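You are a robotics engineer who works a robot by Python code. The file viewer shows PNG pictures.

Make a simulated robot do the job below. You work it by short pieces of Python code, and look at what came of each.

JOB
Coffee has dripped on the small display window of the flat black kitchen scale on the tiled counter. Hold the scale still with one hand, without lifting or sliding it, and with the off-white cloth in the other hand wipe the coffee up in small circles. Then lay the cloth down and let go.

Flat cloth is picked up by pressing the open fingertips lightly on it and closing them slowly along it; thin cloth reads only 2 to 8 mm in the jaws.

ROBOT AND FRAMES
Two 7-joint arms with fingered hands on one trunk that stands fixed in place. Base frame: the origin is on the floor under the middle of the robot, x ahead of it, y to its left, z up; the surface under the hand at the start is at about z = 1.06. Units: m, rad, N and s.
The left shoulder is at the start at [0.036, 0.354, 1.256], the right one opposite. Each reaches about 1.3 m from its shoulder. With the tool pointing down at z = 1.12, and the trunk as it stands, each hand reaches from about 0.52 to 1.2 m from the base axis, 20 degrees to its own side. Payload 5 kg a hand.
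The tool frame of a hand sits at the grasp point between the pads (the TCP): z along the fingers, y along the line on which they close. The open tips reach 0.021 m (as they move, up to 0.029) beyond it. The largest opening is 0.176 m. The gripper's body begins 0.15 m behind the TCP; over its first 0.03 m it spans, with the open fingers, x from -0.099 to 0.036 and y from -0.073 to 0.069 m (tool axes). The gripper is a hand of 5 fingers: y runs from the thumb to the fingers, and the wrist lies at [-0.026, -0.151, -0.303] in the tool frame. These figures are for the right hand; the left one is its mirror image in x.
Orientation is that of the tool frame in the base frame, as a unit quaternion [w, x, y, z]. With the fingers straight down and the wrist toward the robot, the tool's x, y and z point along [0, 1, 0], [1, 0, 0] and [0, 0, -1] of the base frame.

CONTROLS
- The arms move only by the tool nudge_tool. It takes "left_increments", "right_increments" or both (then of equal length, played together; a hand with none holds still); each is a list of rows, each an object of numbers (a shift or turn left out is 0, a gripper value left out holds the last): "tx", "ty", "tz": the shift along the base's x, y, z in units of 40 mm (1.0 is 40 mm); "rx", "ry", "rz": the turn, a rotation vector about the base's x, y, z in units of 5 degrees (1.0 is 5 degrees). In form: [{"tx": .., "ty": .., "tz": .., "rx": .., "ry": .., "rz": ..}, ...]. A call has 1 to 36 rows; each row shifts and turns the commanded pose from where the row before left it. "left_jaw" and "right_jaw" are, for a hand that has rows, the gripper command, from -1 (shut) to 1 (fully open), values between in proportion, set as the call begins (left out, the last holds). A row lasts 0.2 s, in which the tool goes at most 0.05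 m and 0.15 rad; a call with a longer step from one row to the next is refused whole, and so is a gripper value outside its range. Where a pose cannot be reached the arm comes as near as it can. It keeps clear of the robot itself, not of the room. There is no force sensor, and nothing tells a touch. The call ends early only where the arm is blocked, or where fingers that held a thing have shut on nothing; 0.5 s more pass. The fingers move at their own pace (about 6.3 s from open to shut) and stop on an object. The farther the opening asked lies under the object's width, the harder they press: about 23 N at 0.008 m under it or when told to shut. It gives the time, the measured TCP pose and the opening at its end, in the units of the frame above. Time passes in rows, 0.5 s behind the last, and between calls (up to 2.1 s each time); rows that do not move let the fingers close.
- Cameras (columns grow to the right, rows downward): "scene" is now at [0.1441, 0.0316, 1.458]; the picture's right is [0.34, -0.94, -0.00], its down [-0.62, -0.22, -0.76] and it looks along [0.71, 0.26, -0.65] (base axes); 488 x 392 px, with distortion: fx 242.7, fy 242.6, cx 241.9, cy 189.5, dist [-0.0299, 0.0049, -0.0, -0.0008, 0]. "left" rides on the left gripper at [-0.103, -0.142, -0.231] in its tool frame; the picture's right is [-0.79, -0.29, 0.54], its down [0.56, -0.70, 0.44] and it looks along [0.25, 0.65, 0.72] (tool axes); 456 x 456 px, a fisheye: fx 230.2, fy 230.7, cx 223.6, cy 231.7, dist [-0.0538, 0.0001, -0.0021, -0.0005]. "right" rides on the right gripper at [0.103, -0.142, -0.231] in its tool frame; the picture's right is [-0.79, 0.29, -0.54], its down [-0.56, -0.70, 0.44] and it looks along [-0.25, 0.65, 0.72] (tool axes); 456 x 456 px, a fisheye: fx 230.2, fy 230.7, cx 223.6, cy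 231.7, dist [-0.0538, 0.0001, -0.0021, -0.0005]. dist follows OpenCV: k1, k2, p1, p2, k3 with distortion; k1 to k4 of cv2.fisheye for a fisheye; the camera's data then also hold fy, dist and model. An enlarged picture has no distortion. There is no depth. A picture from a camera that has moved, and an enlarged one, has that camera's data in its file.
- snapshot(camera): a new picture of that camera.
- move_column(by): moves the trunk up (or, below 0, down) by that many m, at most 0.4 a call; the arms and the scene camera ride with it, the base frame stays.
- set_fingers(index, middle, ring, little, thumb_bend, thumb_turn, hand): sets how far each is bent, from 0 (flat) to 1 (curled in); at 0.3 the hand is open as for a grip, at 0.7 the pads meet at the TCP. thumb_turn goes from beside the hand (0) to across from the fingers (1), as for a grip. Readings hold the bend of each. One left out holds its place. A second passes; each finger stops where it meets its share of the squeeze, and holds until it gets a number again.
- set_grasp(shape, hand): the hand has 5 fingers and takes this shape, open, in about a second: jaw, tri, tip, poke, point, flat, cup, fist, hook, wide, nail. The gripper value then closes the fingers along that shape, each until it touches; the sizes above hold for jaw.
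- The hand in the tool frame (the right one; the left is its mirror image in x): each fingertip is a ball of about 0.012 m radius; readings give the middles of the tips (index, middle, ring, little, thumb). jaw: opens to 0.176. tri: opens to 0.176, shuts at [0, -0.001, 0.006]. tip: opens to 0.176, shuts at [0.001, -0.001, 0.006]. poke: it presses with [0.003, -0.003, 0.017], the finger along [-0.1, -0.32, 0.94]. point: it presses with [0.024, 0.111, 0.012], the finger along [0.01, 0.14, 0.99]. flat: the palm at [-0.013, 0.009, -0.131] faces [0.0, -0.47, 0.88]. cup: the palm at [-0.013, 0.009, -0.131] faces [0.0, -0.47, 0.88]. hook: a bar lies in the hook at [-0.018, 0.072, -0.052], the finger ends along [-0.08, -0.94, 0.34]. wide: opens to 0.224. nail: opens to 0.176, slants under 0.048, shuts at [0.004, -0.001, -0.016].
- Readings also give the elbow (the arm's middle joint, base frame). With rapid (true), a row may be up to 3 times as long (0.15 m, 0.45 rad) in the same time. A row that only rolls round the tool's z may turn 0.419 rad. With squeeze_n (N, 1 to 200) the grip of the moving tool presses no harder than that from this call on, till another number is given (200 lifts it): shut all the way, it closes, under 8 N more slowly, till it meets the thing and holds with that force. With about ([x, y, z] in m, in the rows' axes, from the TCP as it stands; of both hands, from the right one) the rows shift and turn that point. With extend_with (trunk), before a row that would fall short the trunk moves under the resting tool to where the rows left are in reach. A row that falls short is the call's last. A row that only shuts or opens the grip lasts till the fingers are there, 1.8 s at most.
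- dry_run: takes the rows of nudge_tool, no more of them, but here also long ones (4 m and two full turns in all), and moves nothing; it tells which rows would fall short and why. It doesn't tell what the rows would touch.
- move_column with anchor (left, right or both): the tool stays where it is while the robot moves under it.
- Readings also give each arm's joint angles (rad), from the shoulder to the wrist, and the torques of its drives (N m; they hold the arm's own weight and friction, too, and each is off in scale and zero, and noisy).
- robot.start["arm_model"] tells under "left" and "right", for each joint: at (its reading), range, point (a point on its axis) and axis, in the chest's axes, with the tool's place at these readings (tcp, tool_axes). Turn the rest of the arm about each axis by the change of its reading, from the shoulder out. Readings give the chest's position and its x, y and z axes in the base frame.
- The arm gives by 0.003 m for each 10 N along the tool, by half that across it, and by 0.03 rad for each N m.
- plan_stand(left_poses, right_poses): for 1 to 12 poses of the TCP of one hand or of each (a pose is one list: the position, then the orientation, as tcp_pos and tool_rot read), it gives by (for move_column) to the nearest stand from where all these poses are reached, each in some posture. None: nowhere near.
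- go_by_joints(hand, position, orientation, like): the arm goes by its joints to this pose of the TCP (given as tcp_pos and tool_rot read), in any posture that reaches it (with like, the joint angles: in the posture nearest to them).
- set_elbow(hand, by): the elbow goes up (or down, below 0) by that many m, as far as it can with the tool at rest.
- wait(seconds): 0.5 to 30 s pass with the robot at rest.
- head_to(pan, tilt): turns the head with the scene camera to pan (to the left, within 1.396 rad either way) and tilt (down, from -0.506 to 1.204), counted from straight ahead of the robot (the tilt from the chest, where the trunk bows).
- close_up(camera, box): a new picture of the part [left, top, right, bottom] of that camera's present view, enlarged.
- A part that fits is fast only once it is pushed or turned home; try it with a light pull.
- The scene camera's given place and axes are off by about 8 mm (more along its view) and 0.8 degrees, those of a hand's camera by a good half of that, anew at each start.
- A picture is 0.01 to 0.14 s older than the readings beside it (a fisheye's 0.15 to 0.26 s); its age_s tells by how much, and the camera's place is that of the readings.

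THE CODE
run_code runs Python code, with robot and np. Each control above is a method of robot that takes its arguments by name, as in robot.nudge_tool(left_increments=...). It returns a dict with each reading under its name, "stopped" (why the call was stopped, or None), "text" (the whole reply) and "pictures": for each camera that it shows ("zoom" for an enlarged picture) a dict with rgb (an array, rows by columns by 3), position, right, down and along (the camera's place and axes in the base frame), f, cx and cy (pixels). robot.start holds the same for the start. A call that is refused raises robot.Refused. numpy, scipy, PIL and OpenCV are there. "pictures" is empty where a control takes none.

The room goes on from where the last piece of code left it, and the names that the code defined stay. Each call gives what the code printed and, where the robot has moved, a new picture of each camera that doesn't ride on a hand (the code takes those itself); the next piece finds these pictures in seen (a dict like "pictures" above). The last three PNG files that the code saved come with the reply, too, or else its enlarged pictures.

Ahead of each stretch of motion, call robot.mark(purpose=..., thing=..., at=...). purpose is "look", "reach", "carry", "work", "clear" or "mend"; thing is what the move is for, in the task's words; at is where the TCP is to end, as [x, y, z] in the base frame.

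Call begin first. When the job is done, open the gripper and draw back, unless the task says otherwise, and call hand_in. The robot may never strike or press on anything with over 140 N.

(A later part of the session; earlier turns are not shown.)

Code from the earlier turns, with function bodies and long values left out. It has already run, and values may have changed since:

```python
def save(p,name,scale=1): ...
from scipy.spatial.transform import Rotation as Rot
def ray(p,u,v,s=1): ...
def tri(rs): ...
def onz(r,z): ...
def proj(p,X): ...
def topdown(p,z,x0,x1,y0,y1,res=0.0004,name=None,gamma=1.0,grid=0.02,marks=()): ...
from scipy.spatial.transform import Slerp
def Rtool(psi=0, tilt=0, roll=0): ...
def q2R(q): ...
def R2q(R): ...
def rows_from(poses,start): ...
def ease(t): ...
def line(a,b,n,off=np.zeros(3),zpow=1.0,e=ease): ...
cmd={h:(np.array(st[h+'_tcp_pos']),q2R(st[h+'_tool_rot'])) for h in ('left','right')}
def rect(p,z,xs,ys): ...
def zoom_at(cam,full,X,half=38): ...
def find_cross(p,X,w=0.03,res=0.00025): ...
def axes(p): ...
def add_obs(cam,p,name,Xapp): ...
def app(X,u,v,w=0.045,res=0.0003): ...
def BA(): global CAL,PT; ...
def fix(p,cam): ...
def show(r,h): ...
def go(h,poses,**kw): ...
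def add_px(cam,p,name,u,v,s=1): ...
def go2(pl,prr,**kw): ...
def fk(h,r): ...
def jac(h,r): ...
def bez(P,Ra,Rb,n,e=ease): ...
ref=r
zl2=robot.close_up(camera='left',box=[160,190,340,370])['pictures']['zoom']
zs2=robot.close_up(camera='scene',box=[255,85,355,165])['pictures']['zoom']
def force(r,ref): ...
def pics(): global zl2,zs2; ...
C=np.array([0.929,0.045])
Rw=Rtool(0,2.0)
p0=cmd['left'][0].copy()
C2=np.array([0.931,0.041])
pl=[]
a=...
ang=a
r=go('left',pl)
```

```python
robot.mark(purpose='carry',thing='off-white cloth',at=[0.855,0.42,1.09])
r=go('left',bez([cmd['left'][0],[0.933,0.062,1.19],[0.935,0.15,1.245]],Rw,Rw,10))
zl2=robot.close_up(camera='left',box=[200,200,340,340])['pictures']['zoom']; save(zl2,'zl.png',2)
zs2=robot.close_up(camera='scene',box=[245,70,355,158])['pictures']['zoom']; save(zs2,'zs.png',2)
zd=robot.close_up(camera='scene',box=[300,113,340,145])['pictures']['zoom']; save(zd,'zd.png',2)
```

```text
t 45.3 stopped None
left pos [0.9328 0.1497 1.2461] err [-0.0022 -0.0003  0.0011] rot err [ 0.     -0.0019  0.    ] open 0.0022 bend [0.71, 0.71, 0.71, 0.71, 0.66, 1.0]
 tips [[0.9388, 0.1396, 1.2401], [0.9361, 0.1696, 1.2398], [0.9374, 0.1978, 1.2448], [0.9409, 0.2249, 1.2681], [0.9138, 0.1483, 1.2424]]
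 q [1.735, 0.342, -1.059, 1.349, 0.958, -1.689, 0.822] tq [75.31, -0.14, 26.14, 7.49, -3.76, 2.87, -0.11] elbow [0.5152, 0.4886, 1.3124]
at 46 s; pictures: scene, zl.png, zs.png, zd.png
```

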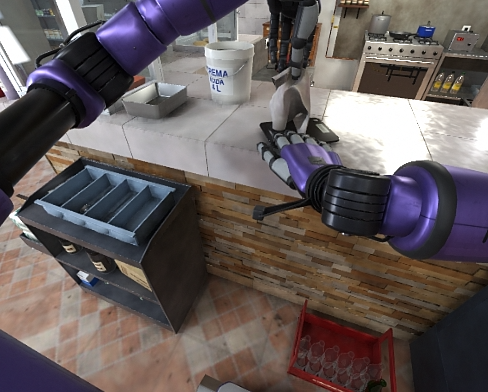

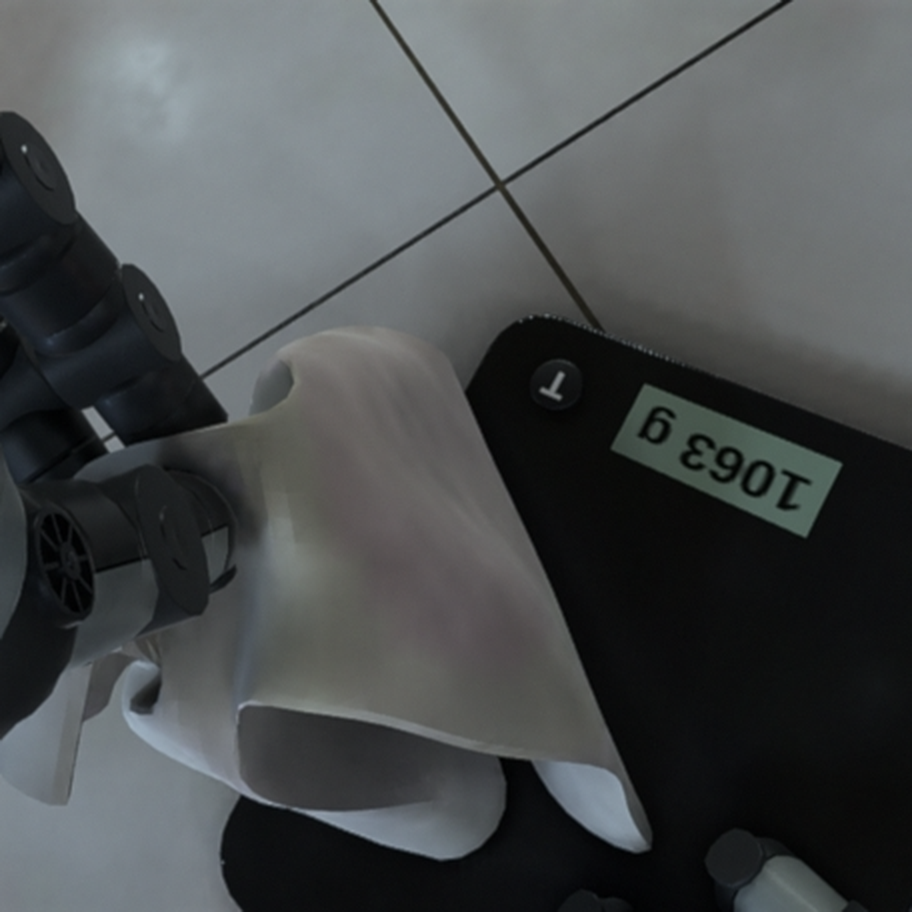

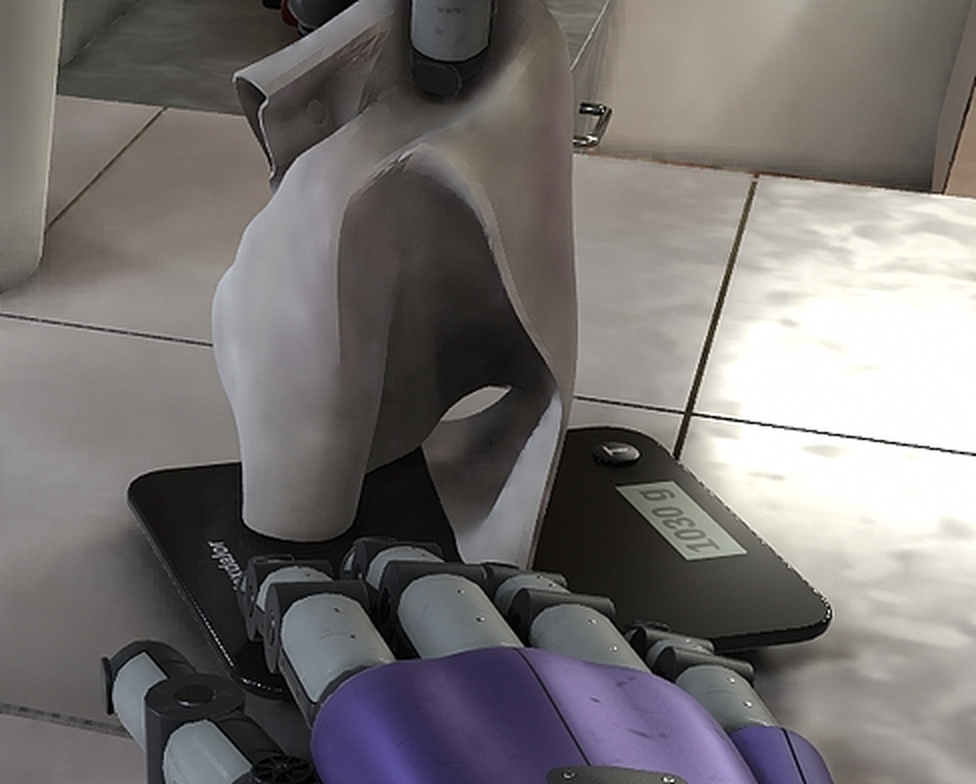

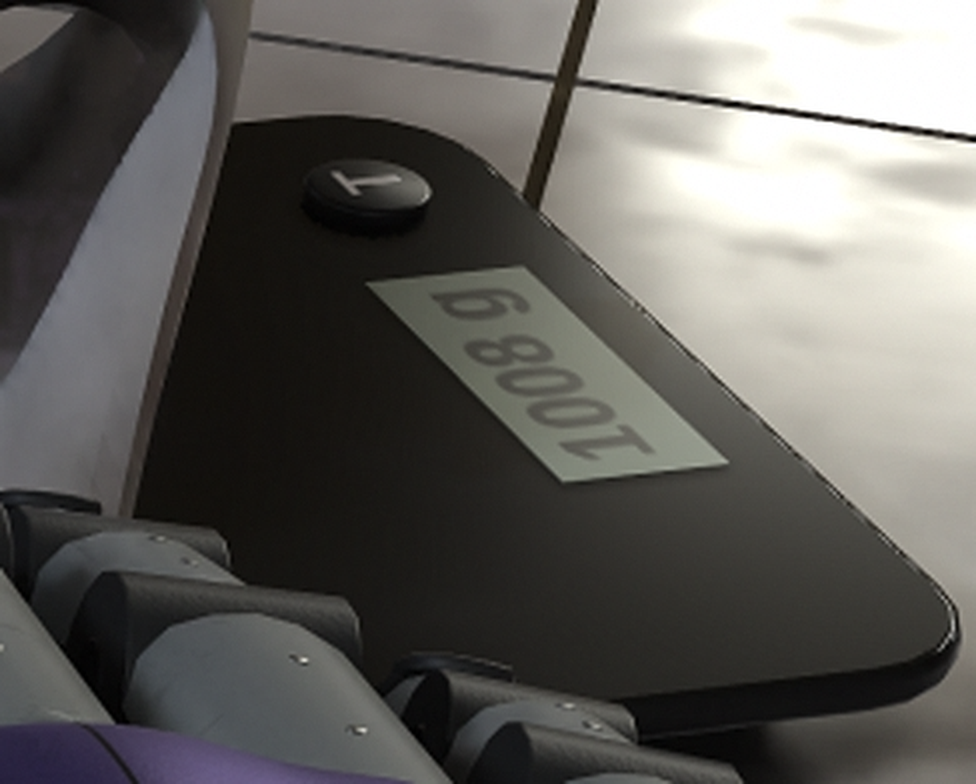

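```python
s=robot.snapshot(camera='left'); Lc=s['pictures']['left']; print(s['text'])
zd2=zoom_at('left',Lc,np.array([0.94,0.05,1.078]),45)
topdown(fix(zd2,'left'),1.0778,0.86,1.02,-0.03,0.13,res=0.0002,name='t1.png',gamma=0.45);
zd=robot.close_up(camera='scene',box=[290,105,350,153])['pictures']['zoom']
topdown(fix(zd,'scene'),1.0778,0.86,1.02,-0.03,0.13,res=0.0002,name='t2.png',gamma=0.5);
print(zd['position'],r['chest position']); show(r,'right')
zs2=robot.close_up(camera='scene',box=[235,55,355,151])['pictures']['zoom']; save(zs2,'zs.png',2)
```

```text
taken
[0.1446 0.0314 1.4504] [0.0344, -0.0004, 1.2499]
t 45.3 stopped None
right pos [0.6778 0.1013 0.9851] err [-0.0008  0.0001  0.0093] rot err [ 0.0108 -0.055   0.0009] open 0.0003 bend [0.0, 0.0, 0.0, 0.0, 0.7, 0.0]
 tips [[0.801, 0.165, 1.092], [0.8333, 0.1362, 1.0881], [0.8321, 0.094, 1.0874], [0.8045, 0.0416, 1.0903], [0.7096, 0.1815, 1.1037]]
 q [1.489, 0.34, -1.524, 2.168, -2.737, 1.464, -1.651] tq [50.26, -2.16, 30.84, 5.55, -4.32, -0.72, 0.03] elbow [0.5163, -0.4878, 1.1773]
at 47 s; pictures: t1.png, t2.png, zs.png
```

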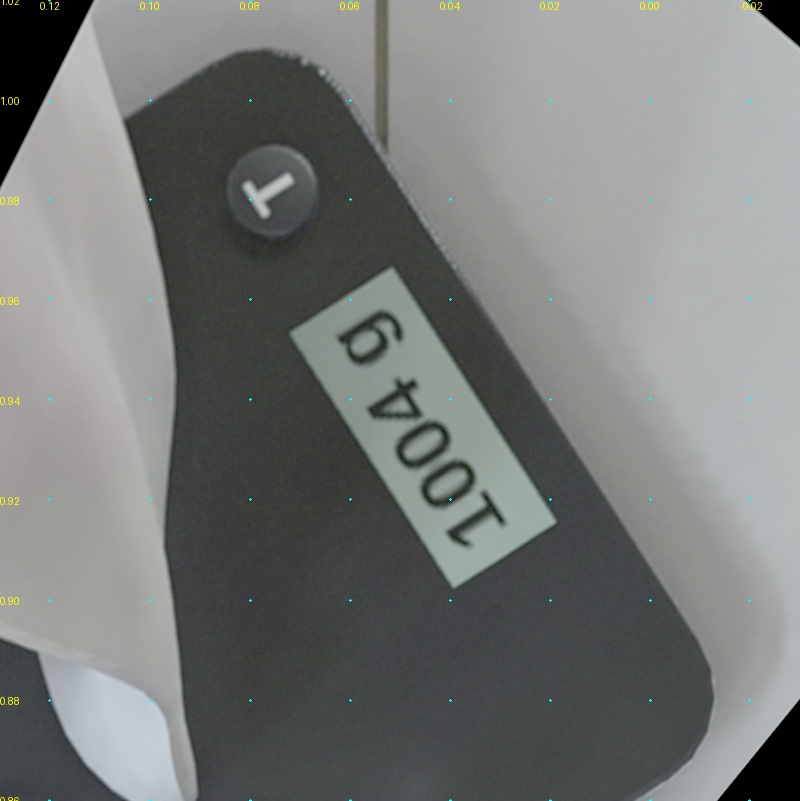

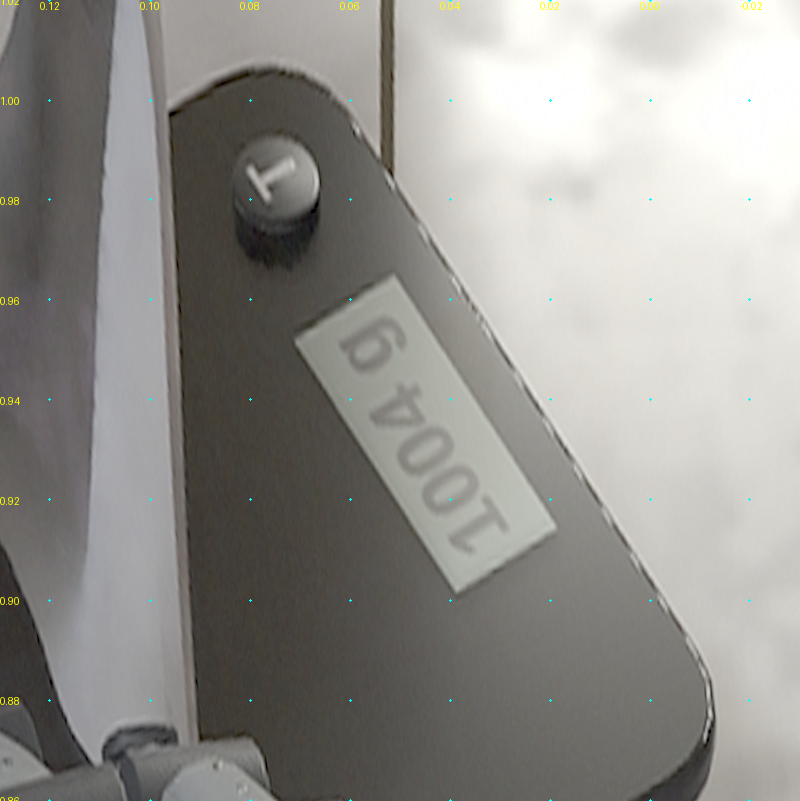

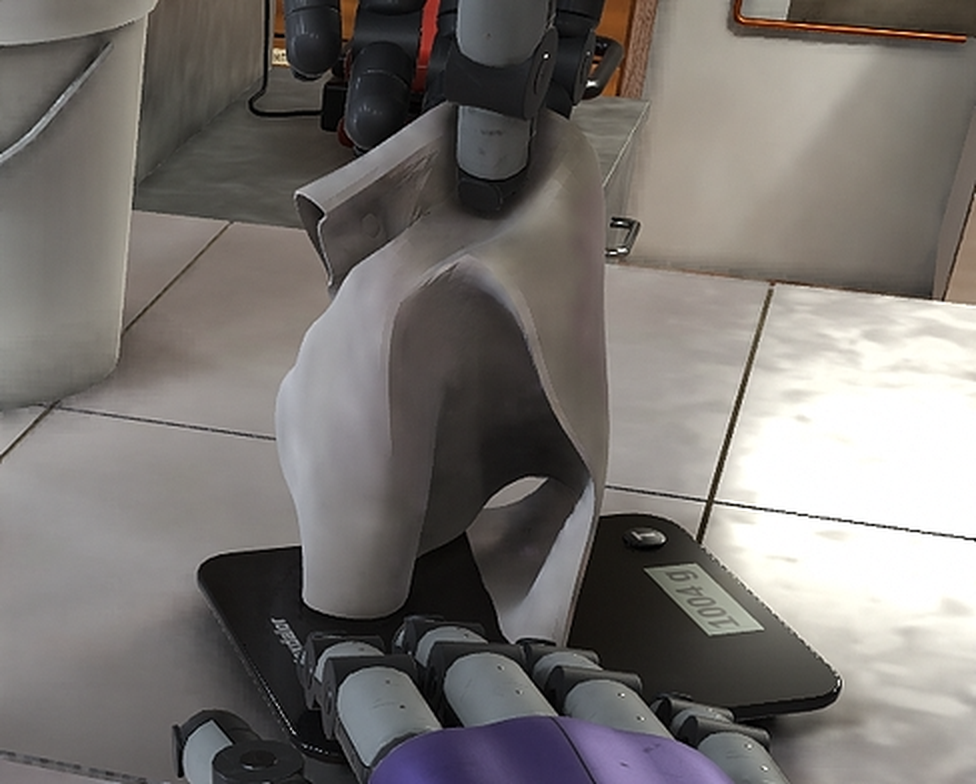

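```python
def bez_arc(P,Ra,Rb,n,e=ease):
    D=np.array([P[0]]+[p for p,_ in bez(P,Ra,Rb,300,e=lambda t:t)]); L=np.r_[0,np.cumsum(np.linalg.norm(np.diff(D,axis=0),axis=1))]
    sl=Slerp([0,1],Rot.concatenate([Ra,Rb]))
    return [(np.array([np.interp(e(i/n)*L[-1],L,D[:,k]) for k in range(3)]),sl(e(i/n))) for i in range(1,n+1)]
pl=bez_arc([cmd['left'][0],[0.925,0.26,1.31],[0.858,0.60,1.32],[0.862,0.54,1.17],[0.862,0.425,1.097]],Rw,Rtool(0,1.0),24)
print(np.array([p for p,_ in pl]))
d=robot.dry_run(left_increments=rows_from(pl,cmd['left'])); print(d['text'])
if d['text'].startswith('every row'):
    robot.mark(purpose='carry',thing='off-white cloth',at=[0.862,0.425,1.097])
    r=go('left',pl)
    zl2=robot.close_up(camera='left',box=[140,190,330,380])['pictures']['zoom']; save(zl2,'zl.png',2)
    zs2=robot.close_up(camera='scene',box=[155,85,255,165])['pictures']['zoom']; save(zs2,'zs.png',2)
    Lc=robot.snapshot(camera='left')['pictures']['left']
    zd2=zoom_at('left',Lc,np.array([0.90,0.12,1.078]),62)
    topdown(fix(zd2,'left'),1.0778,0.74,1.06,-0.05,0.27,res=0.0004,name='t1.png',gamma=0.5);
```

```text
[[0.9348 0.1524 1.2464]
 [0.9341 0.1593 1.2501]
 [0.9328 0.1707 1.2553]
 [0.9308 0.1862 1.2613]
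 [0.928  0.2057 1.2674]
 [0.9246 0.2285 1.2731]
 [0.9205 0.2544 1.2781]
 [0.9157 0.2828 1.2819]
 [0.9104 0.3131 1.2843]
 [0.9046 0.3448 1.2848]
 [0.8984 0.3774 1.2829]
 [0.8919 0.4101 1.2782]
 [0.8852 0.4419 1.2695]
 [0.8783 0.4712 1.2555]
 [0.8717 0.4941 1.234 ]
 [0.8666 0.5039 1.2056]
 [0.8638 0.499  1.1774]
 [0.8626 0.4866 1.1539]
 [0.8621 0.4717 1.1354]
 [0.862  0.457  1.121 ]
 [0.862  0.444  1.1103]
 [0.862  0.4339 1.1029]
 [0.862  0.4273 1.0985]
 [0.862  0.425  1.097 ]]
every row is in reach
left fingertips at the last pose, as now bent (base frame): [[0.866, 0.415, 1.092], [0.863, 0.444, 1.092], [0.865, 0.473, 1.097], [0.869, 0.5, 1.119], [0.841, 0.423, 1.095]]
t 51.9 stopped None
left pos [0.8597 0.425  1.0985] err [-0.0023  0.      0.0015] rot err [ 0.0028 -0.0023  0.0029] open 0.0022 bend [0.71, 0.71, 0.71, 0.71, 0.66, 1.0]
 tips [[0.8657, 0.4149, 1.0924], [0.8629, 0.4449, 1.0922], [0.8641, 0.4731, 1.0972], [0.868, 0.5002, 1.1206], [0.8407, 0.4236, 1.0951]]
 q [1.44, 0.888, -0.963, 1.747, 1.044, -1.538, 0.703] tq [60.98, 4.88, 30.53, 8.6, -2.88, 3.23, -0.11] elbow [0.3716, 0.7204, 1.2005]
at 52 s; pictures: scene, zl.png, zs.png, t1.png
```

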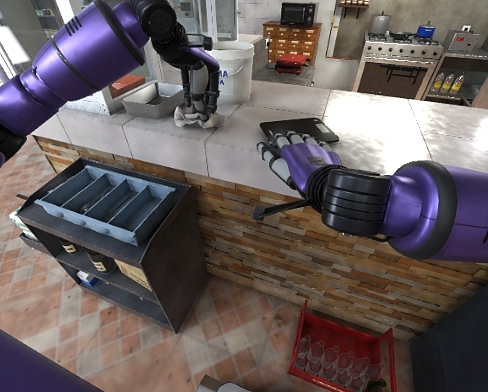

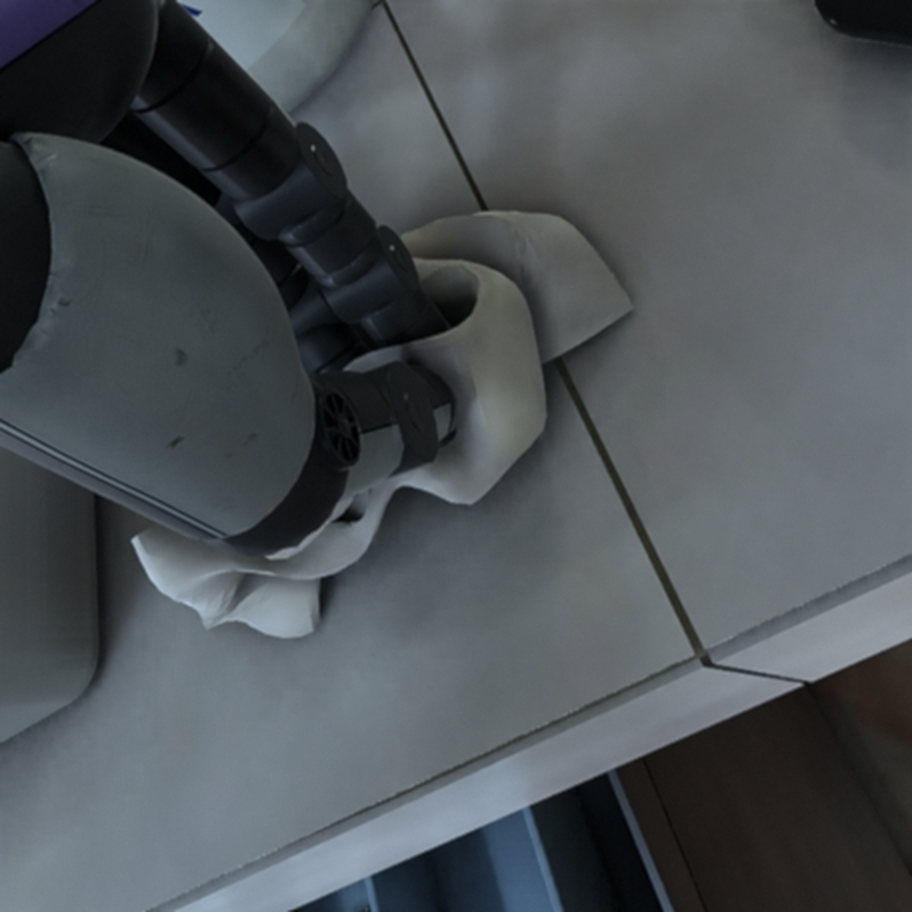

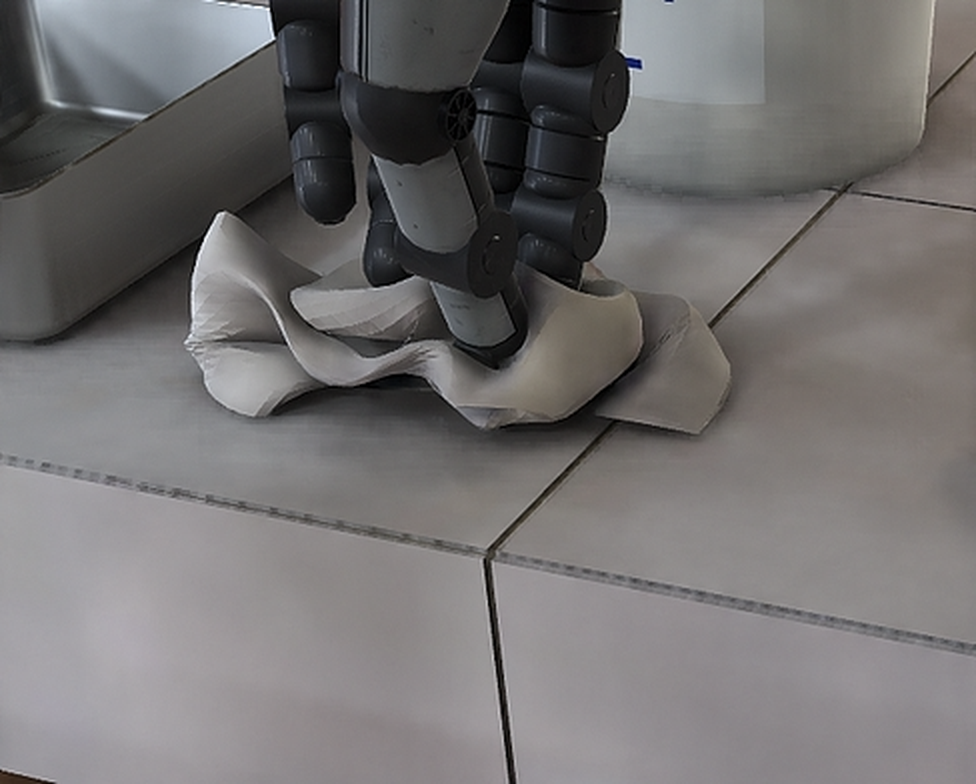

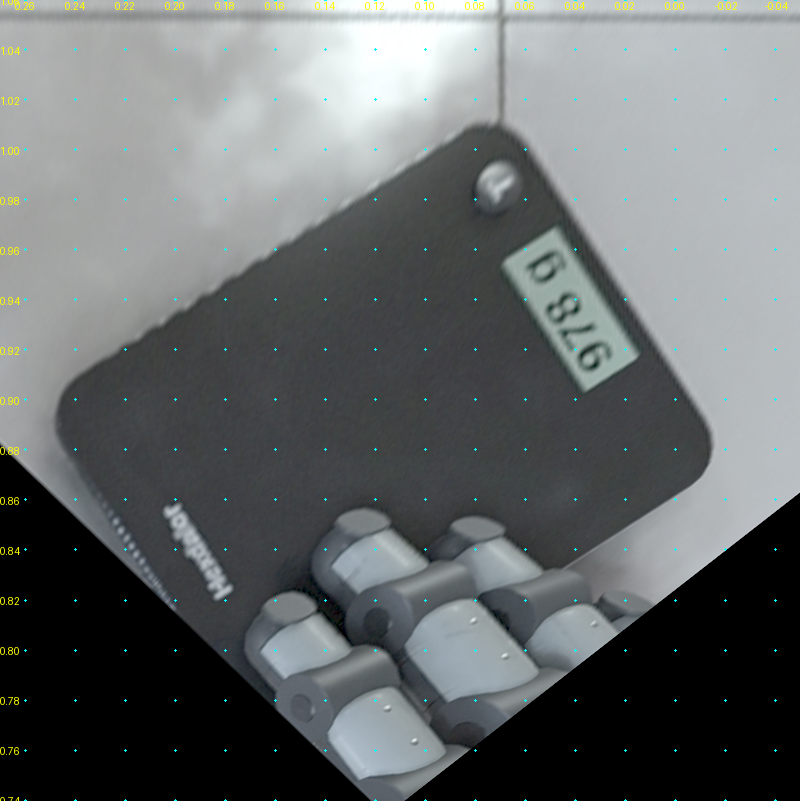

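```python
pL=cmd['left'][0]; pR=cmd['right'][0]
pl=[cmd['left']]*8+bez([pL,pL+[0,0,0.12],pL+[-0.07,0,0.17]],cmd['left'][1],cmd['left'][1],13)
prr=[cmd['right']]*5+bez([pR,pR+[0,0,0.05],pR+[0,0,0.11],pR+[-0.04,-0.09,0.15]],cmd['right'][1],cmd['right'][1],16)
d=robot.dry_run(left_increments=rows_from(pl,cmd['left']),right_increments=rows_from(prr,cmd['right'])); print(d['text'])
if d['text'].startswith('every row'):
    robot.mark(purpose='clear',thing='off-white cloth and kitchen scale',at=[float(x) for x in pl[-1][0]])
    r=go2(pl,prr,left_jaw=0.3)
    zs2=robot.close_up(camera='scene',box=[110,30,270,160])['pictures']['zoom']; save(zs2,'zs.png',2)
    Lc=robot.snapshot(camera='left')['pictures']['left']; save(Lc,'l.png',2)
    zd2=zoom_at('left',Lc,np.array([0.89,0.12,1.078]),62)
    topdown(fix(zd2,'left'),1.0778,0.74,1.06,-0.05,0.27,res=0.0004,name='t1.png',gamma=0.5);
```

```text
every row is in reach
left fingertips at the last pose, as now bent (base frame): [[0.796, 0.415, 1.262], [0.793, 0.444, 1.262], [0.795, 0.473, 1.267], [0.798, 0.5, 1.289], [0.771, 0.423, 1.265]]
right fingertips at the last pose, as now bent (base frame): [[0.766, 0.075, 1.228], [0.798, 0.046, 1.222], [0.796, 0.004, 1.222], [0.77, -0.049, 1.226], [0.674, 0.091, 1.244]]
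t 58.0 stopped None
left pos [0.7904 0.4257 1.2682] err [-0.0016  0.0007  0.0012] rot err [ 0.0028 -0.0023  0.0029] open 0.1138 bend [0.44, 0.44, 0.44, 0.44, 0.44, 0.99]
 tips [[0.8607, 0.4164, 1.2625], [0.8611, 0.445, 1.2627], [0.8608, 0.4741, 1.2694], [0.8634, 0.5, 1.2922], [0.719, 0.4252, 1.262]]
 q [1.655, 0.869, -0.874, 1.763, 1.187, -1.792, 0.703] tq [58.69, -0.54, 26.73, 2.34, -3.16, 3.43, -0.06] elbow [0.3803, 0.7171, 1.2775]
t 58.0 stopped None
right pos [0.638  0.0113 1.1275] err [-0.0006  0.0001  0.0017] rot err [ 0.0025 -0.0024  0.0016] open 0.0003 bend [0.0, 0.0, 0.0, 0.0, 0.7, 0.0]
 tips [[0.7671, 0.0766, 1.2279], [0.7979, 0.0466, 1.2218], [0.7975, 0.0049, 1.2216], [0.7701, -0.0474, 1.2264], [0.6759, 0.0925, 1.2436]]
 q [1.66, 0.504, -1.3, 2.321, -2.358, 1.545, -1.731] tq [54.37, 0.15, 36.27, -2.35, -8.08, -1.87, -0.25] elbow [0.4903, -0.5629, 1.2671]
at 58 s; pictures: scene, zs.png, l.png, t1.png
```

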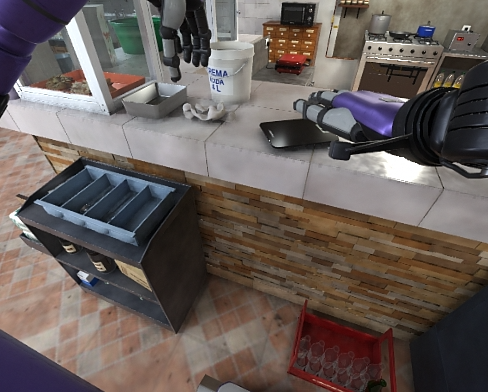

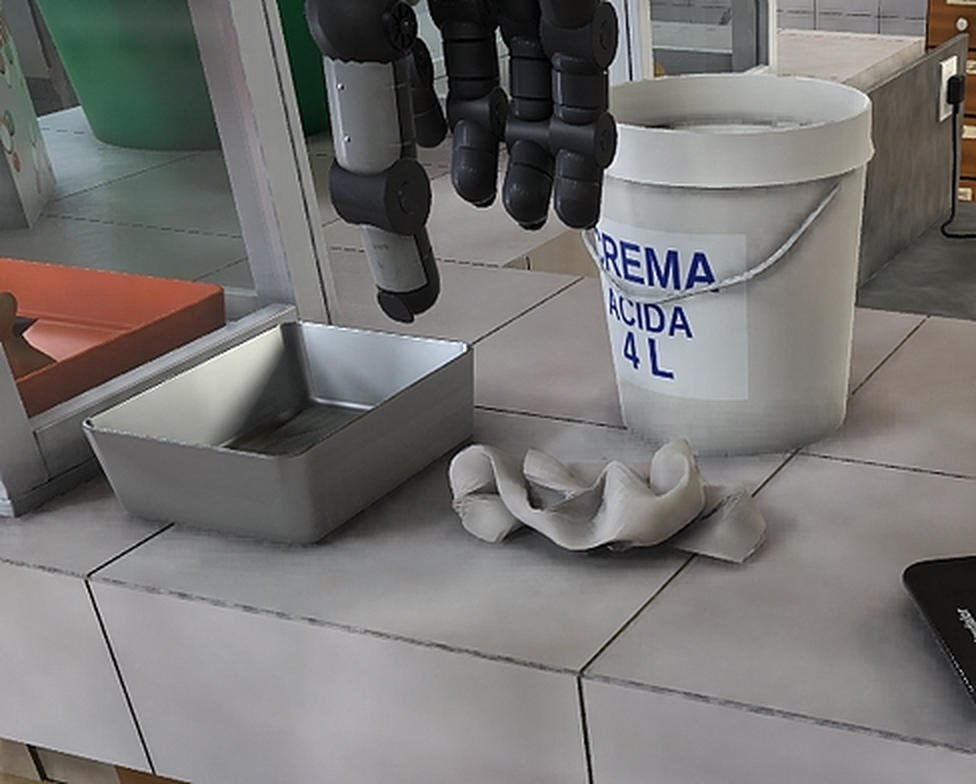

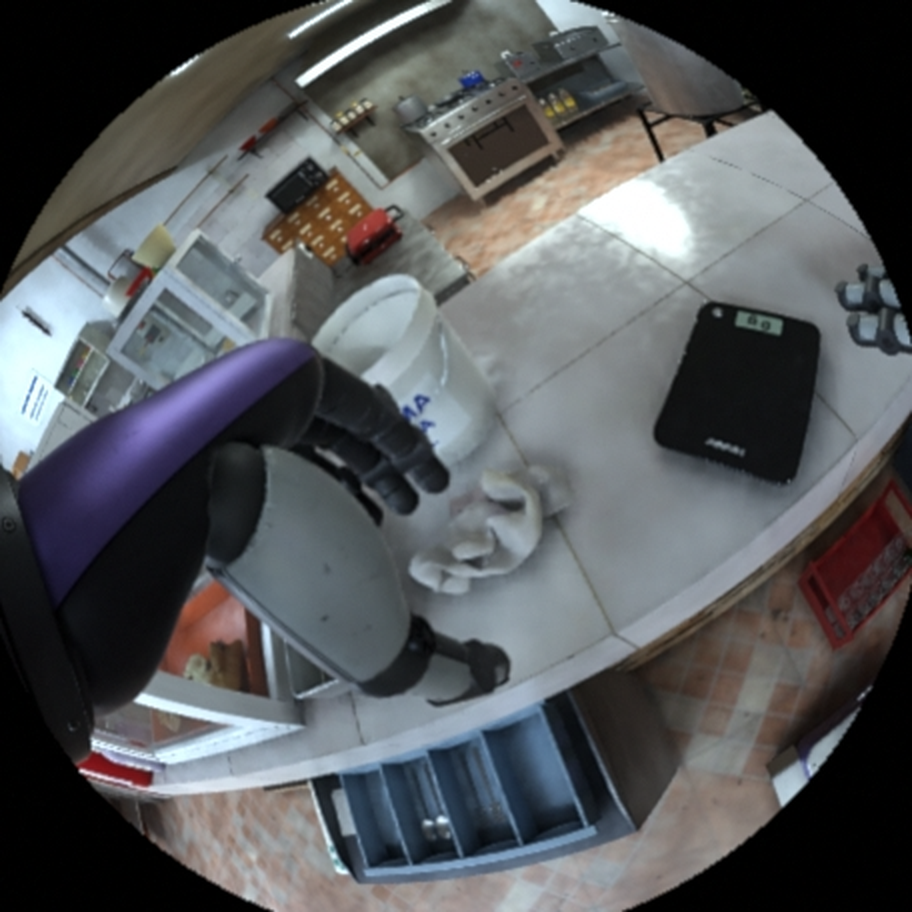

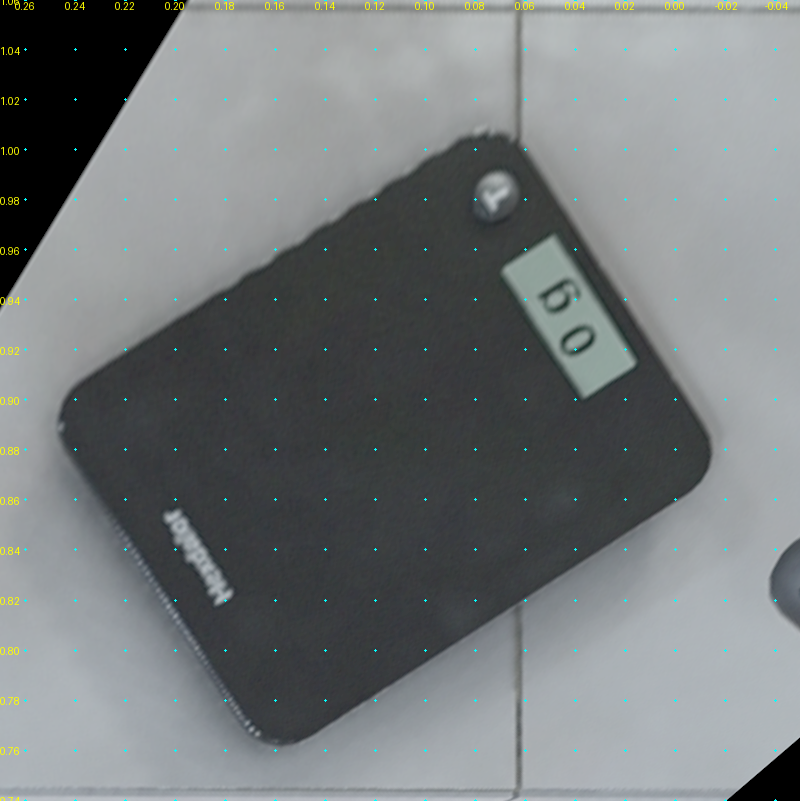

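Request:
hand_in()

```text
Handed in.
```

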